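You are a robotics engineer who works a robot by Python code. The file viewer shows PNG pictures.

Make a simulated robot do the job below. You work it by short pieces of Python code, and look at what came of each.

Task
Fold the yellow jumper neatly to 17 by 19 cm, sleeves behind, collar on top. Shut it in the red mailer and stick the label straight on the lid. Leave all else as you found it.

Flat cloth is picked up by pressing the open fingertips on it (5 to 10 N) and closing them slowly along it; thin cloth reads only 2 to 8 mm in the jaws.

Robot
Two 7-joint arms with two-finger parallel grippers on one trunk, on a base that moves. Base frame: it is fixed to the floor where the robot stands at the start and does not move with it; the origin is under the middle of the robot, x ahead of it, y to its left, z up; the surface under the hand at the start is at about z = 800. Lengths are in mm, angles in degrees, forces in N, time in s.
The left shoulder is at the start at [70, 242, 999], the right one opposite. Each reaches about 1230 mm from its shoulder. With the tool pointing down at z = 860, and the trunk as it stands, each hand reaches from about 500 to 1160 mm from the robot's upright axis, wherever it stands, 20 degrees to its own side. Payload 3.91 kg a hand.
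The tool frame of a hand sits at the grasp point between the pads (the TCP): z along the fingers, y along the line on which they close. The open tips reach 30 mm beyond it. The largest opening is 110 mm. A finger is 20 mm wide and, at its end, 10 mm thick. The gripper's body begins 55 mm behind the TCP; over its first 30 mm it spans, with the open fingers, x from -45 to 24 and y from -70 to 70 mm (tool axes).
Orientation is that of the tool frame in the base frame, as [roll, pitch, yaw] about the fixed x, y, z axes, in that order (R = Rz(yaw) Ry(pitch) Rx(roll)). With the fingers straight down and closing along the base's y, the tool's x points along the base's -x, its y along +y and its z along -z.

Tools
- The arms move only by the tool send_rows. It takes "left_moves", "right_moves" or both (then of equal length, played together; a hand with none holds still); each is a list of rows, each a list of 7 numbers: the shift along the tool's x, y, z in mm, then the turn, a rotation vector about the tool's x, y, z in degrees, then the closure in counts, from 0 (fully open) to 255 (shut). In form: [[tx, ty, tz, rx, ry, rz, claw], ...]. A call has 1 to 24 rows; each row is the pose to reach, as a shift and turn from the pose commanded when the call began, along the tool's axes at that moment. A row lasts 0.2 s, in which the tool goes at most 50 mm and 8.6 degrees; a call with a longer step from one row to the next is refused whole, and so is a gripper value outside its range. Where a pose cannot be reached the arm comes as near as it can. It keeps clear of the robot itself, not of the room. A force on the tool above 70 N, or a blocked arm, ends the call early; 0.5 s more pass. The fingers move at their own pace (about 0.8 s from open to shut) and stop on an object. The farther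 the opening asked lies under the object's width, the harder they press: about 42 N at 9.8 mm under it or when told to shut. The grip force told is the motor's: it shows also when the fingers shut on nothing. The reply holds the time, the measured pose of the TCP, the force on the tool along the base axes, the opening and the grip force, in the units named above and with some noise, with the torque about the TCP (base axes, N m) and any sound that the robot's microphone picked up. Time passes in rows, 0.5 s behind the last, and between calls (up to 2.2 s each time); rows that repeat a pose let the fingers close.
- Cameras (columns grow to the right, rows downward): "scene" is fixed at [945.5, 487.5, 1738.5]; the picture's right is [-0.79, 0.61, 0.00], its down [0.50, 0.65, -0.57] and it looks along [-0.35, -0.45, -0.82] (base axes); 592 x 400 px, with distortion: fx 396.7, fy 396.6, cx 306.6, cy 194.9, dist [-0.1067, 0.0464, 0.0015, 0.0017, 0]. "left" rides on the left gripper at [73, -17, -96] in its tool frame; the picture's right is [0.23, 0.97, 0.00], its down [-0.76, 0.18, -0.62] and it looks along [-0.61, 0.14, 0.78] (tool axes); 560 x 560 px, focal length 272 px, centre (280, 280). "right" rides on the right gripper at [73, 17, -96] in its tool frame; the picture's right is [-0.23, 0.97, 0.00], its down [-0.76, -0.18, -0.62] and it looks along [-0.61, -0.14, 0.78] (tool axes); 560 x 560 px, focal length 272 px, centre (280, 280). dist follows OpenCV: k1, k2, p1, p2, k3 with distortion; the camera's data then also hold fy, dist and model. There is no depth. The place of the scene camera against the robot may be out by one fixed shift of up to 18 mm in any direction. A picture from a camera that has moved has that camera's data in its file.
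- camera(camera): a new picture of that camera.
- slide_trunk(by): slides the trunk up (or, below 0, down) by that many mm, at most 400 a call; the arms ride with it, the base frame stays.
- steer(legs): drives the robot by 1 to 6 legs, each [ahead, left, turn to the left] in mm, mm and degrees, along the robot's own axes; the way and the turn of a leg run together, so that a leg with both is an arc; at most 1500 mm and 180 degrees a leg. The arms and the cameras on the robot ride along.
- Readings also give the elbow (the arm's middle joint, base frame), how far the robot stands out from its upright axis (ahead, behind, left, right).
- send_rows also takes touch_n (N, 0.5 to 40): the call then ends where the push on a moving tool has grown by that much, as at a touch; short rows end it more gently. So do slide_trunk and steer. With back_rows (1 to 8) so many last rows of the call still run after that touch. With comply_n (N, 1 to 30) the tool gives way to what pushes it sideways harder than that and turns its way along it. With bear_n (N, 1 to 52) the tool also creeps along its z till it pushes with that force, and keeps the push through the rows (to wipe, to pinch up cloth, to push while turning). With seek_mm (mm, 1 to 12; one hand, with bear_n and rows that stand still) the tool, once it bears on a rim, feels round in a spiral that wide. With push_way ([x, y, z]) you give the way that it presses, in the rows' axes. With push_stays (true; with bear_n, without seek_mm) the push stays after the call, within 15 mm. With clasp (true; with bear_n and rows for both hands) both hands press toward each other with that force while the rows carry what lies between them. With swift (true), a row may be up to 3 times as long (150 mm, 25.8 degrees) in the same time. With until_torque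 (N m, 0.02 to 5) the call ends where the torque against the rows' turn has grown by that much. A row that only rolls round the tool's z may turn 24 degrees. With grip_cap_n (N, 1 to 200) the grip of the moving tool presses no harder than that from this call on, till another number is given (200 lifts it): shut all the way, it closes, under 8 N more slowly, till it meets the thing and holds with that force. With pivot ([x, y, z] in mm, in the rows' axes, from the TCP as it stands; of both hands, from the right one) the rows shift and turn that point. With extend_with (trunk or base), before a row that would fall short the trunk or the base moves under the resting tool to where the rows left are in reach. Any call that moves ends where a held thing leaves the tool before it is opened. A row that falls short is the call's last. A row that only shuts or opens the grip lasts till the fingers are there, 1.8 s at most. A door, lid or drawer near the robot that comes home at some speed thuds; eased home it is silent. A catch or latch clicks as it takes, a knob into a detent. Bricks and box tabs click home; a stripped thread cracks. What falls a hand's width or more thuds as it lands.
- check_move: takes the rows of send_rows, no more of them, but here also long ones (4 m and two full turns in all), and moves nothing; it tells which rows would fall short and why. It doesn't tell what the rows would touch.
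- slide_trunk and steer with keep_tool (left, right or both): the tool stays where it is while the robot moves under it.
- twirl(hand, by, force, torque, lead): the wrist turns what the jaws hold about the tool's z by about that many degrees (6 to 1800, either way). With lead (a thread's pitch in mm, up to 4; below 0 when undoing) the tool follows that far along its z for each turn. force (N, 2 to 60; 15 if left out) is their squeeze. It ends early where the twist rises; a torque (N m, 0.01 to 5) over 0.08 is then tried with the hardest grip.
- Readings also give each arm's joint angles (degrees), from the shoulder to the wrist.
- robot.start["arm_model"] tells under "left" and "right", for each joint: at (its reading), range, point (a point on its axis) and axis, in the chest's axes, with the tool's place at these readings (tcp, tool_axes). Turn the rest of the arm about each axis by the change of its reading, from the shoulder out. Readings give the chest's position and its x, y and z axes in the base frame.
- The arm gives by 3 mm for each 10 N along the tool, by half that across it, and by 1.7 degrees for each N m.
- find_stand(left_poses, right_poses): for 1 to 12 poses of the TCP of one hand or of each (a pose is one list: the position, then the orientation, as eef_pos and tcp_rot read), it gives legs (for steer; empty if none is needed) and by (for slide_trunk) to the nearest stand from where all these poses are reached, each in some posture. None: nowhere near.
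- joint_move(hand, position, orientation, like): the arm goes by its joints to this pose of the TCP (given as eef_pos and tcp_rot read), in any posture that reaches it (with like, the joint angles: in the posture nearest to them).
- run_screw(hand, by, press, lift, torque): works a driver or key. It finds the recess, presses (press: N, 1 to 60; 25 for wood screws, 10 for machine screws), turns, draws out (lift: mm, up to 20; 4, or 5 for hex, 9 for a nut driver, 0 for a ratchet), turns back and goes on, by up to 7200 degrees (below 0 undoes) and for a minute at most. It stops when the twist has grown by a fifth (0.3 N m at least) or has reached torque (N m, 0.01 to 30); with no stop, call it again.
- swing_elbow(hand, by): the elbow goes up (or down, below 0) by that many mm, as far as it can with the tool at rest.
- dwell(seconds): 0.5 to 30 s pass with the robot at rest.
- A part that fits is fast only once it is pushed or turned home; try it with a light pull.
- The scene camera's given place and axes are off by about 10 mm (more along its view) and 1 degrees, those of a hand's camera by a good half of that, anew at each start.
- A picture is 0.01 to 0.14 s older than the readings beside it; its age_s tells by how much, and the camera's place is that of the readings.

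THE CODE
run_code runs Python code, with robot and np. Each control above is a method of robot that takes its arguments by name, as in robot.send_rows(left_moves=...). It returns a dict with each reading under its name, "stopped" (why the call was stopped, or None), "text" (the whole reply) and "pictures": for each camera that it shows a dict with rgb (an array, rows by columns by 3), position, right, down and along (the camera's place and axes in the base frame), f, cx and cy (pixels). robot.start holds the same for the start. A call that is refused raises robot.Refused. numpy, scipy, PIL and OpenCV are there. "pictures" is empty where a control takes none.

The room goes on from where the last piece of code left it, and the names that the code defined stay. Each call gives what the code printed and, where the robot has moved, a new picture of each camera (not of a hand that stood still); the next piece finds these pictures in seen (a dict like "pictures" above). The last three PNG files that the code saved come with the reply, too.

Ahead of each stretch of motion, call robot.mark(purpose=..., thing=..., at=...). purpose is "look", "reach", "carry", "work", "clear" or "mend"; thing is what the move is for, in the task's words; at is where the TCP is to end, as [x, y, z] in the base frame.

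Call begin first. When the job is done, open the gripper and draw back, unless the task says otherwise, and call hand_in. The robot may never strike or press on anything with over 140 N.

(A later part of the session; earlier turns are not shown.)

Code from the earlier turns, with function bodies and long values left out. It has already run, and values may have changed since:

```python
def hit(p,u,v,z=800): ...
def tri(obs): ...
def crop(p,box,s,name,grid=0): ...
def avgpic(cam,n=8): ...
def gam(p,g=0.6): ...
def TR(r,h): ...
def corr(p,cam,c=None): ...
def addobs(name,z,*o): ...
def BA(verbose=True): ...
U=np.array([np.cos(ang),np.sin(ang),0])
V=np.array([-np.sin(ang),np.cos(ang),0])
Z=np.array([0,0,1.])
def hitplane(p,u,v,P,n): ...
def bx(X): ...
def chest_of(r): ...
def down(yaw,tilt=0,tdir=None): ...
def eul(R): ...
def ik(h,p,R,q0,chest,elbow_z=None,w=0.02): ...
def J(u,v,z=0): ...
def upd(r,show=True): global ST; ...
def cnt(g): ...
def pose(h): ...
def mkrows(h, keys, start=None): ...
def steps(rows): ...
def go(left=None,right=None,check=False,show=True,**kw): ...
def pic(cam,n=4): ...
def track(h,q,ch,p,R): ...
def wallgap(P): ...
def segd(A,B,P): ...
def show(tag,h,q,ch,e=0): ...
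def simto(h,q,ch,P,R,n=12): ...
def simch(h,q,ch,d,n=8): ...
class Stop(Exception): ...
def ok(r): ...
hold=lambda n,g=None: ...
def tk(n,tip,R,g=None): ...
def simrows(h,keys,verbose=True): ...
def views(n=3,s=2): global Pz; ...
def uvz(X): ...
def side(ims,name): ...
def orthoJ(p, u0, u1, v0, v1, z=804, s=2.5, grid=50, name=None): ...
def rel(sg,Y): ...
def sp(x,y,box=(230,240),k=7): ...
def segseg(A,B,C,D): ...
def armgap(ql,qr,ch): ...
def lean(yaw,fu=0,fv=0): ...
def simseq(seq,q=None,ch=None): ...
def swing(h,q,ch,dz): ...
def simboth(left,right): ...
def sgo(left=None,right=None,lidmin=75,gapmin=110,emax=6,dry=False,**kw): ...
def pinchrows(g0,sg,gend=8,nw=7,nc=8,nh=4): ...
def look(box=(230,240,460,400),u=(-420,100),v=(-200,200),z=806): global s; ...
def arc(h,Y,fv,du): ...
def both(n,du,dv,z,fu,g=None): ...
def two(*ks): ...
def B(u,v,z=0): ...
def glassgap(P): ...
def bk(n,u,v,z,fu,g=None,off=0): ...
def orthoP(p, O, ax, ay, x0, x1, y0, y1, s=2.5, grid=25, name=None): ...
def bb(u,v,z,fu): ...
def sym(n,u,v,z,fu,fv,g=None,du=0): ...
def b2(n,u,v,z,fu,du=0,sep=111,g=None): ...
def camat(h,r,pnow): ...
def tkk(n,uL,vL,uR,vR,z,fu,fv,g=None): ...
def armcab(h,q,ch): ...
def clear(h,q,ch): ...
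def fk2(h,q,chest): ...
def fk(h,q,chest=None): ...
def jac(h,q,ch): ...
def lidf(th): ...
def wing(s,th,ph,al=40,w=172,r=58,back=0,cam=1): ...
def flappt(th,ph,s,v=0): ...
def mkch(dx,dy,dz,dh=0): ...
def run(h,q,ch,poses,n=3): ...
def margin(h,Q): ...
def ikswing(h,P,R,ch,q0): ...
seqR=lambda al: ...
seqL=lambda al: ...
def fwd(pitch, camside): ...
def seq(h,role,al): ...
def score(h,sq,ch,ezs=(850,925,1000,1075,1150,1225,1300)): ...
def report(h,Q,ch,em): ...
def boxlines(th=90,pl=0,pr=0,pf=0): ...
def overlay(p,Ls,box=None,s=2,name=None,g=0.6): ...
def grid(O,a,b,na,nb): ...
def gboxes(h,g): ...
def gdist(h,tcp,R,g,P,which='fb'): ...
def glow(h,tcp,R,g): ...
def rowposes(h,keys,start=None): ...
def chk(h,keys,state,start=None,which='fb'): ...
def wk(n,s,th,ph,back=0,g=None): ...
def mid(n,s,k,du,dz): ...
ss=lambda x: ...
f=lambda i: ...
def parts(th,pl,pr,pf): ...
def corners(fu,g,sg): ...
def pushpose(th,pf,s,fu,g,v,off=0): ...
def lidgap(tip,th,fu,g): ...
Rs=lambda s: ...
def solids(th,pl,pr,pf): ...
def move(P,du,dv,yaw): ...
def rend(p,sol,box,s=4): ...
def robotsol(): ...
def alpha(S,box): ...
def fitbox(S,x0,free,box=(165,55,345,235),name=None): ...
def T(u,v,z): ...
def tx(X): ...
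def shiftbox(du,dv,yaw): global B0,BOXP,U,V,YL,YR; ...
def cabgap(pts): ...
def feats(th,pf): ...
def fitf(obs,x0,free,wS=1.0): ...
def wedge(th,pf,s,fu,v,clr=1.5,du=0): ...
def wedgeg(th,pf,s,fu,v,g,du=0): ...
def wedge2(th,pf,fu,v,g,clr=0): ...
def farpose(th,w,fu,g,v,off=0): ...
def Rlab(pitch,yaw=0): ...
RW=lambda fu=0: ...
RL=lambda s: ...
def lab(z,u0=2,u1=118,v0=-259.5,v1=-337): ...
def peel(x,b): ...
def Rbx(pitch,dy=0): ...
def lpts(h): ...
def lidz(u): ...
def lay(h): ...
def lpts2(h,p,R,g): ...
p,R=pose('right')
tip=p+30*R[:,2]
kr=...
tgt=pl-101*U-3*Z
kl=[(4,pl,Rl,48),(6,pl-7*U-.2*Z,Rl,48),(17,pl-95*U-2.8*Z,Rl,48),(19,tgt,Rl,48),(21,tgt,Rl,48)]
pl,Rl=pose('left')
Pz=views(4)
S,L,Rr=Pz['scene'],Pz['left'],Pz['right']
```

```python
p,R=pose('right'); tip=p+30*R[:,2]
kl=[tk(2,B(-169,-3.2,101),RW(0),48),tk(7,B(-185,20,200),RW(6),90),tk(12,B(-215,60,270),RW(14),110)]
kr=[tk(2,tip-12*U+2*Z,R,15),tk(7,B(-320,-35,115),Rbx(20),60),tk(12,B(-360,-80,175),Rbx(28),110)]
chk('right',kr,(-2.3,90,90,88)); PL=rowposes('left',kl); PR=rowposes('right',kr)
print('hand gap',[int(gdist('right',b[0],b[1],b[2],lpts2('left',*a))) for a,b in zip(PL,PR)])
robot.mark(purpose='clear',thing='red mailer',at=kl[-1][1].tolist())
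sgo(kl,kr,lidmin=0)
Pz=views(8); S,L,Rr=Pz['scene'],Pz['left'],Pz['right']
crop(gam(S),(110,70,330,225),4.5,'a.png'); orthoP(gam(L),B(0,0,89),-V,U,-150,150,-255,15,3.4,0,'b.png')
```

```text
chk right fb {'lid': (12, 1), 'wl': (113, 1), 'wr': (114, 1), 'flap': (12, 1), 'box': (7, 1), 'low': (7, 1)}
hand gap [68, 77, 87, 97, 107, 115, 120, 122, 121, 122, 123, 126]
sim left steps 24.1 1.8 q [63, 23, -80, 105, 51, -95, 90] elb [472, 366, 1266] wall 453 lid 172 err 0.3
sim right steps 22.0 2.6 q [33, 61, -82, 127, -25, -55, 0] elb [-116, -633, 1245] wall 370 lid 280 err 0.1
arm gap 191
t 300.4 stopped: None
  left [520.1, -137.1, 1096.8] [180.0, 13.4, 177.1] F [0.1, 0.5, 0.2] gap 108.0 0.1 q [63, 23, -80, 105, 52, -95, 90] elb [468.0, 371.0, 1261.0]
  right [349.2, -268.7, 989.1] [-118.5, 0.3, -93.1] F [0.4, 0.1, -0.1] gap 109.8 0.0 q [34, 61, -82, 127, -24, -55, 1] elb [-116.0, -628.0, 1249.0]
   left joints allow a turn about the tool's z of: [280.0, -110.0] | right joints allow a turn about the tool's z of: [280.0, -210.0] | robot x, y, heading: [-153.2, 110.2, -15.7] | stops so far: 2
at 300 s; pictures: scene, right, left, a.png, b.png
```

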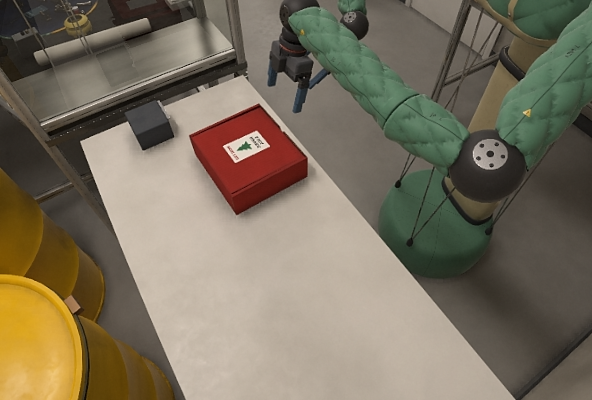

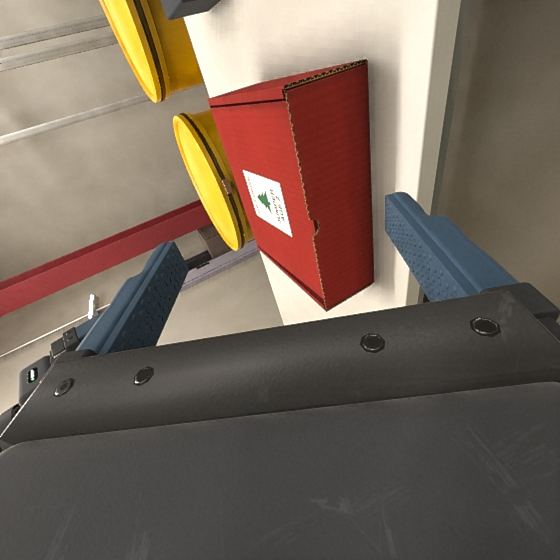

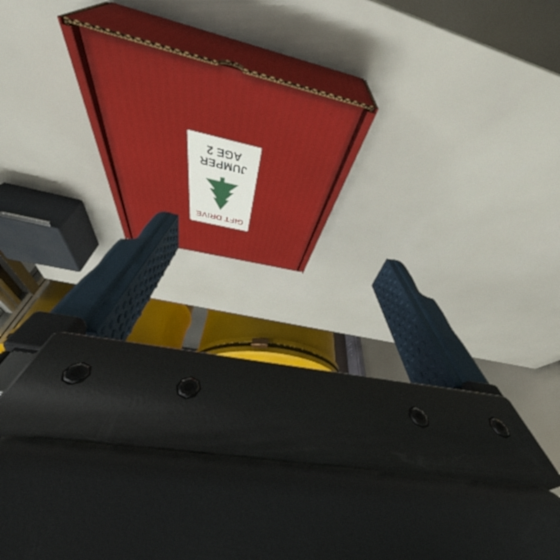

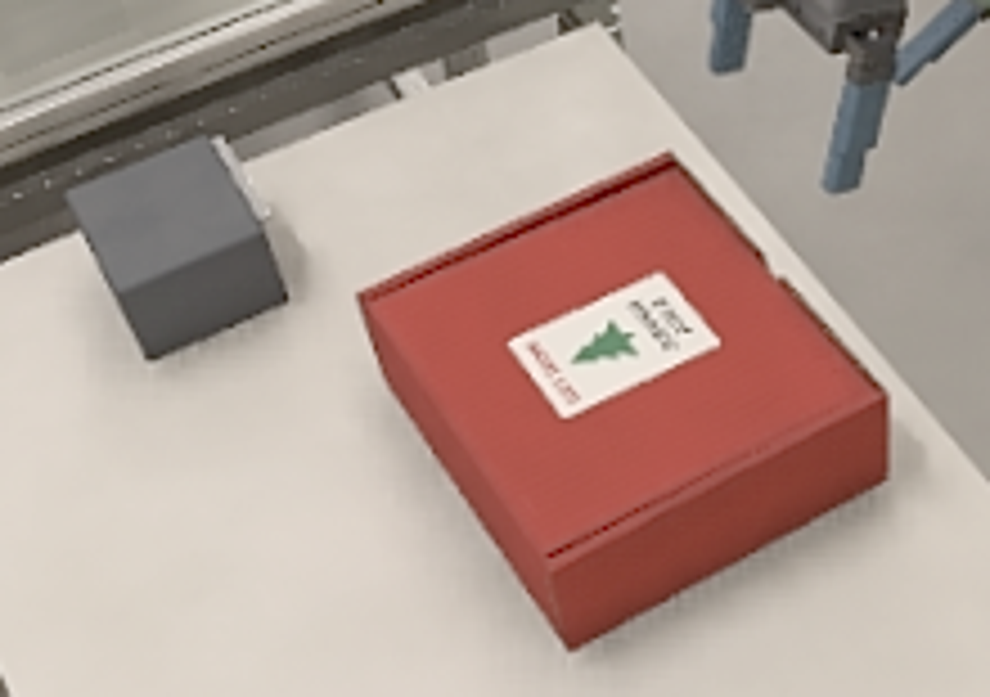

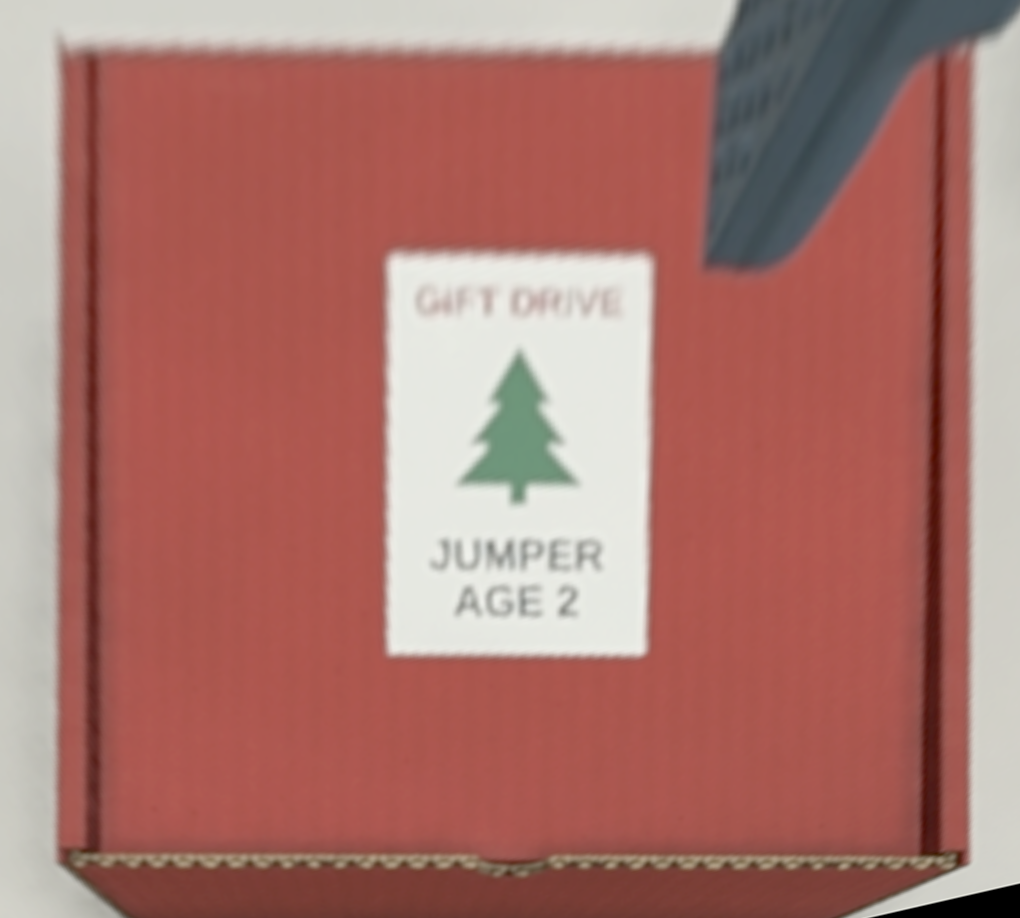

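Request:
hand_in()

```text
Handed in.
```

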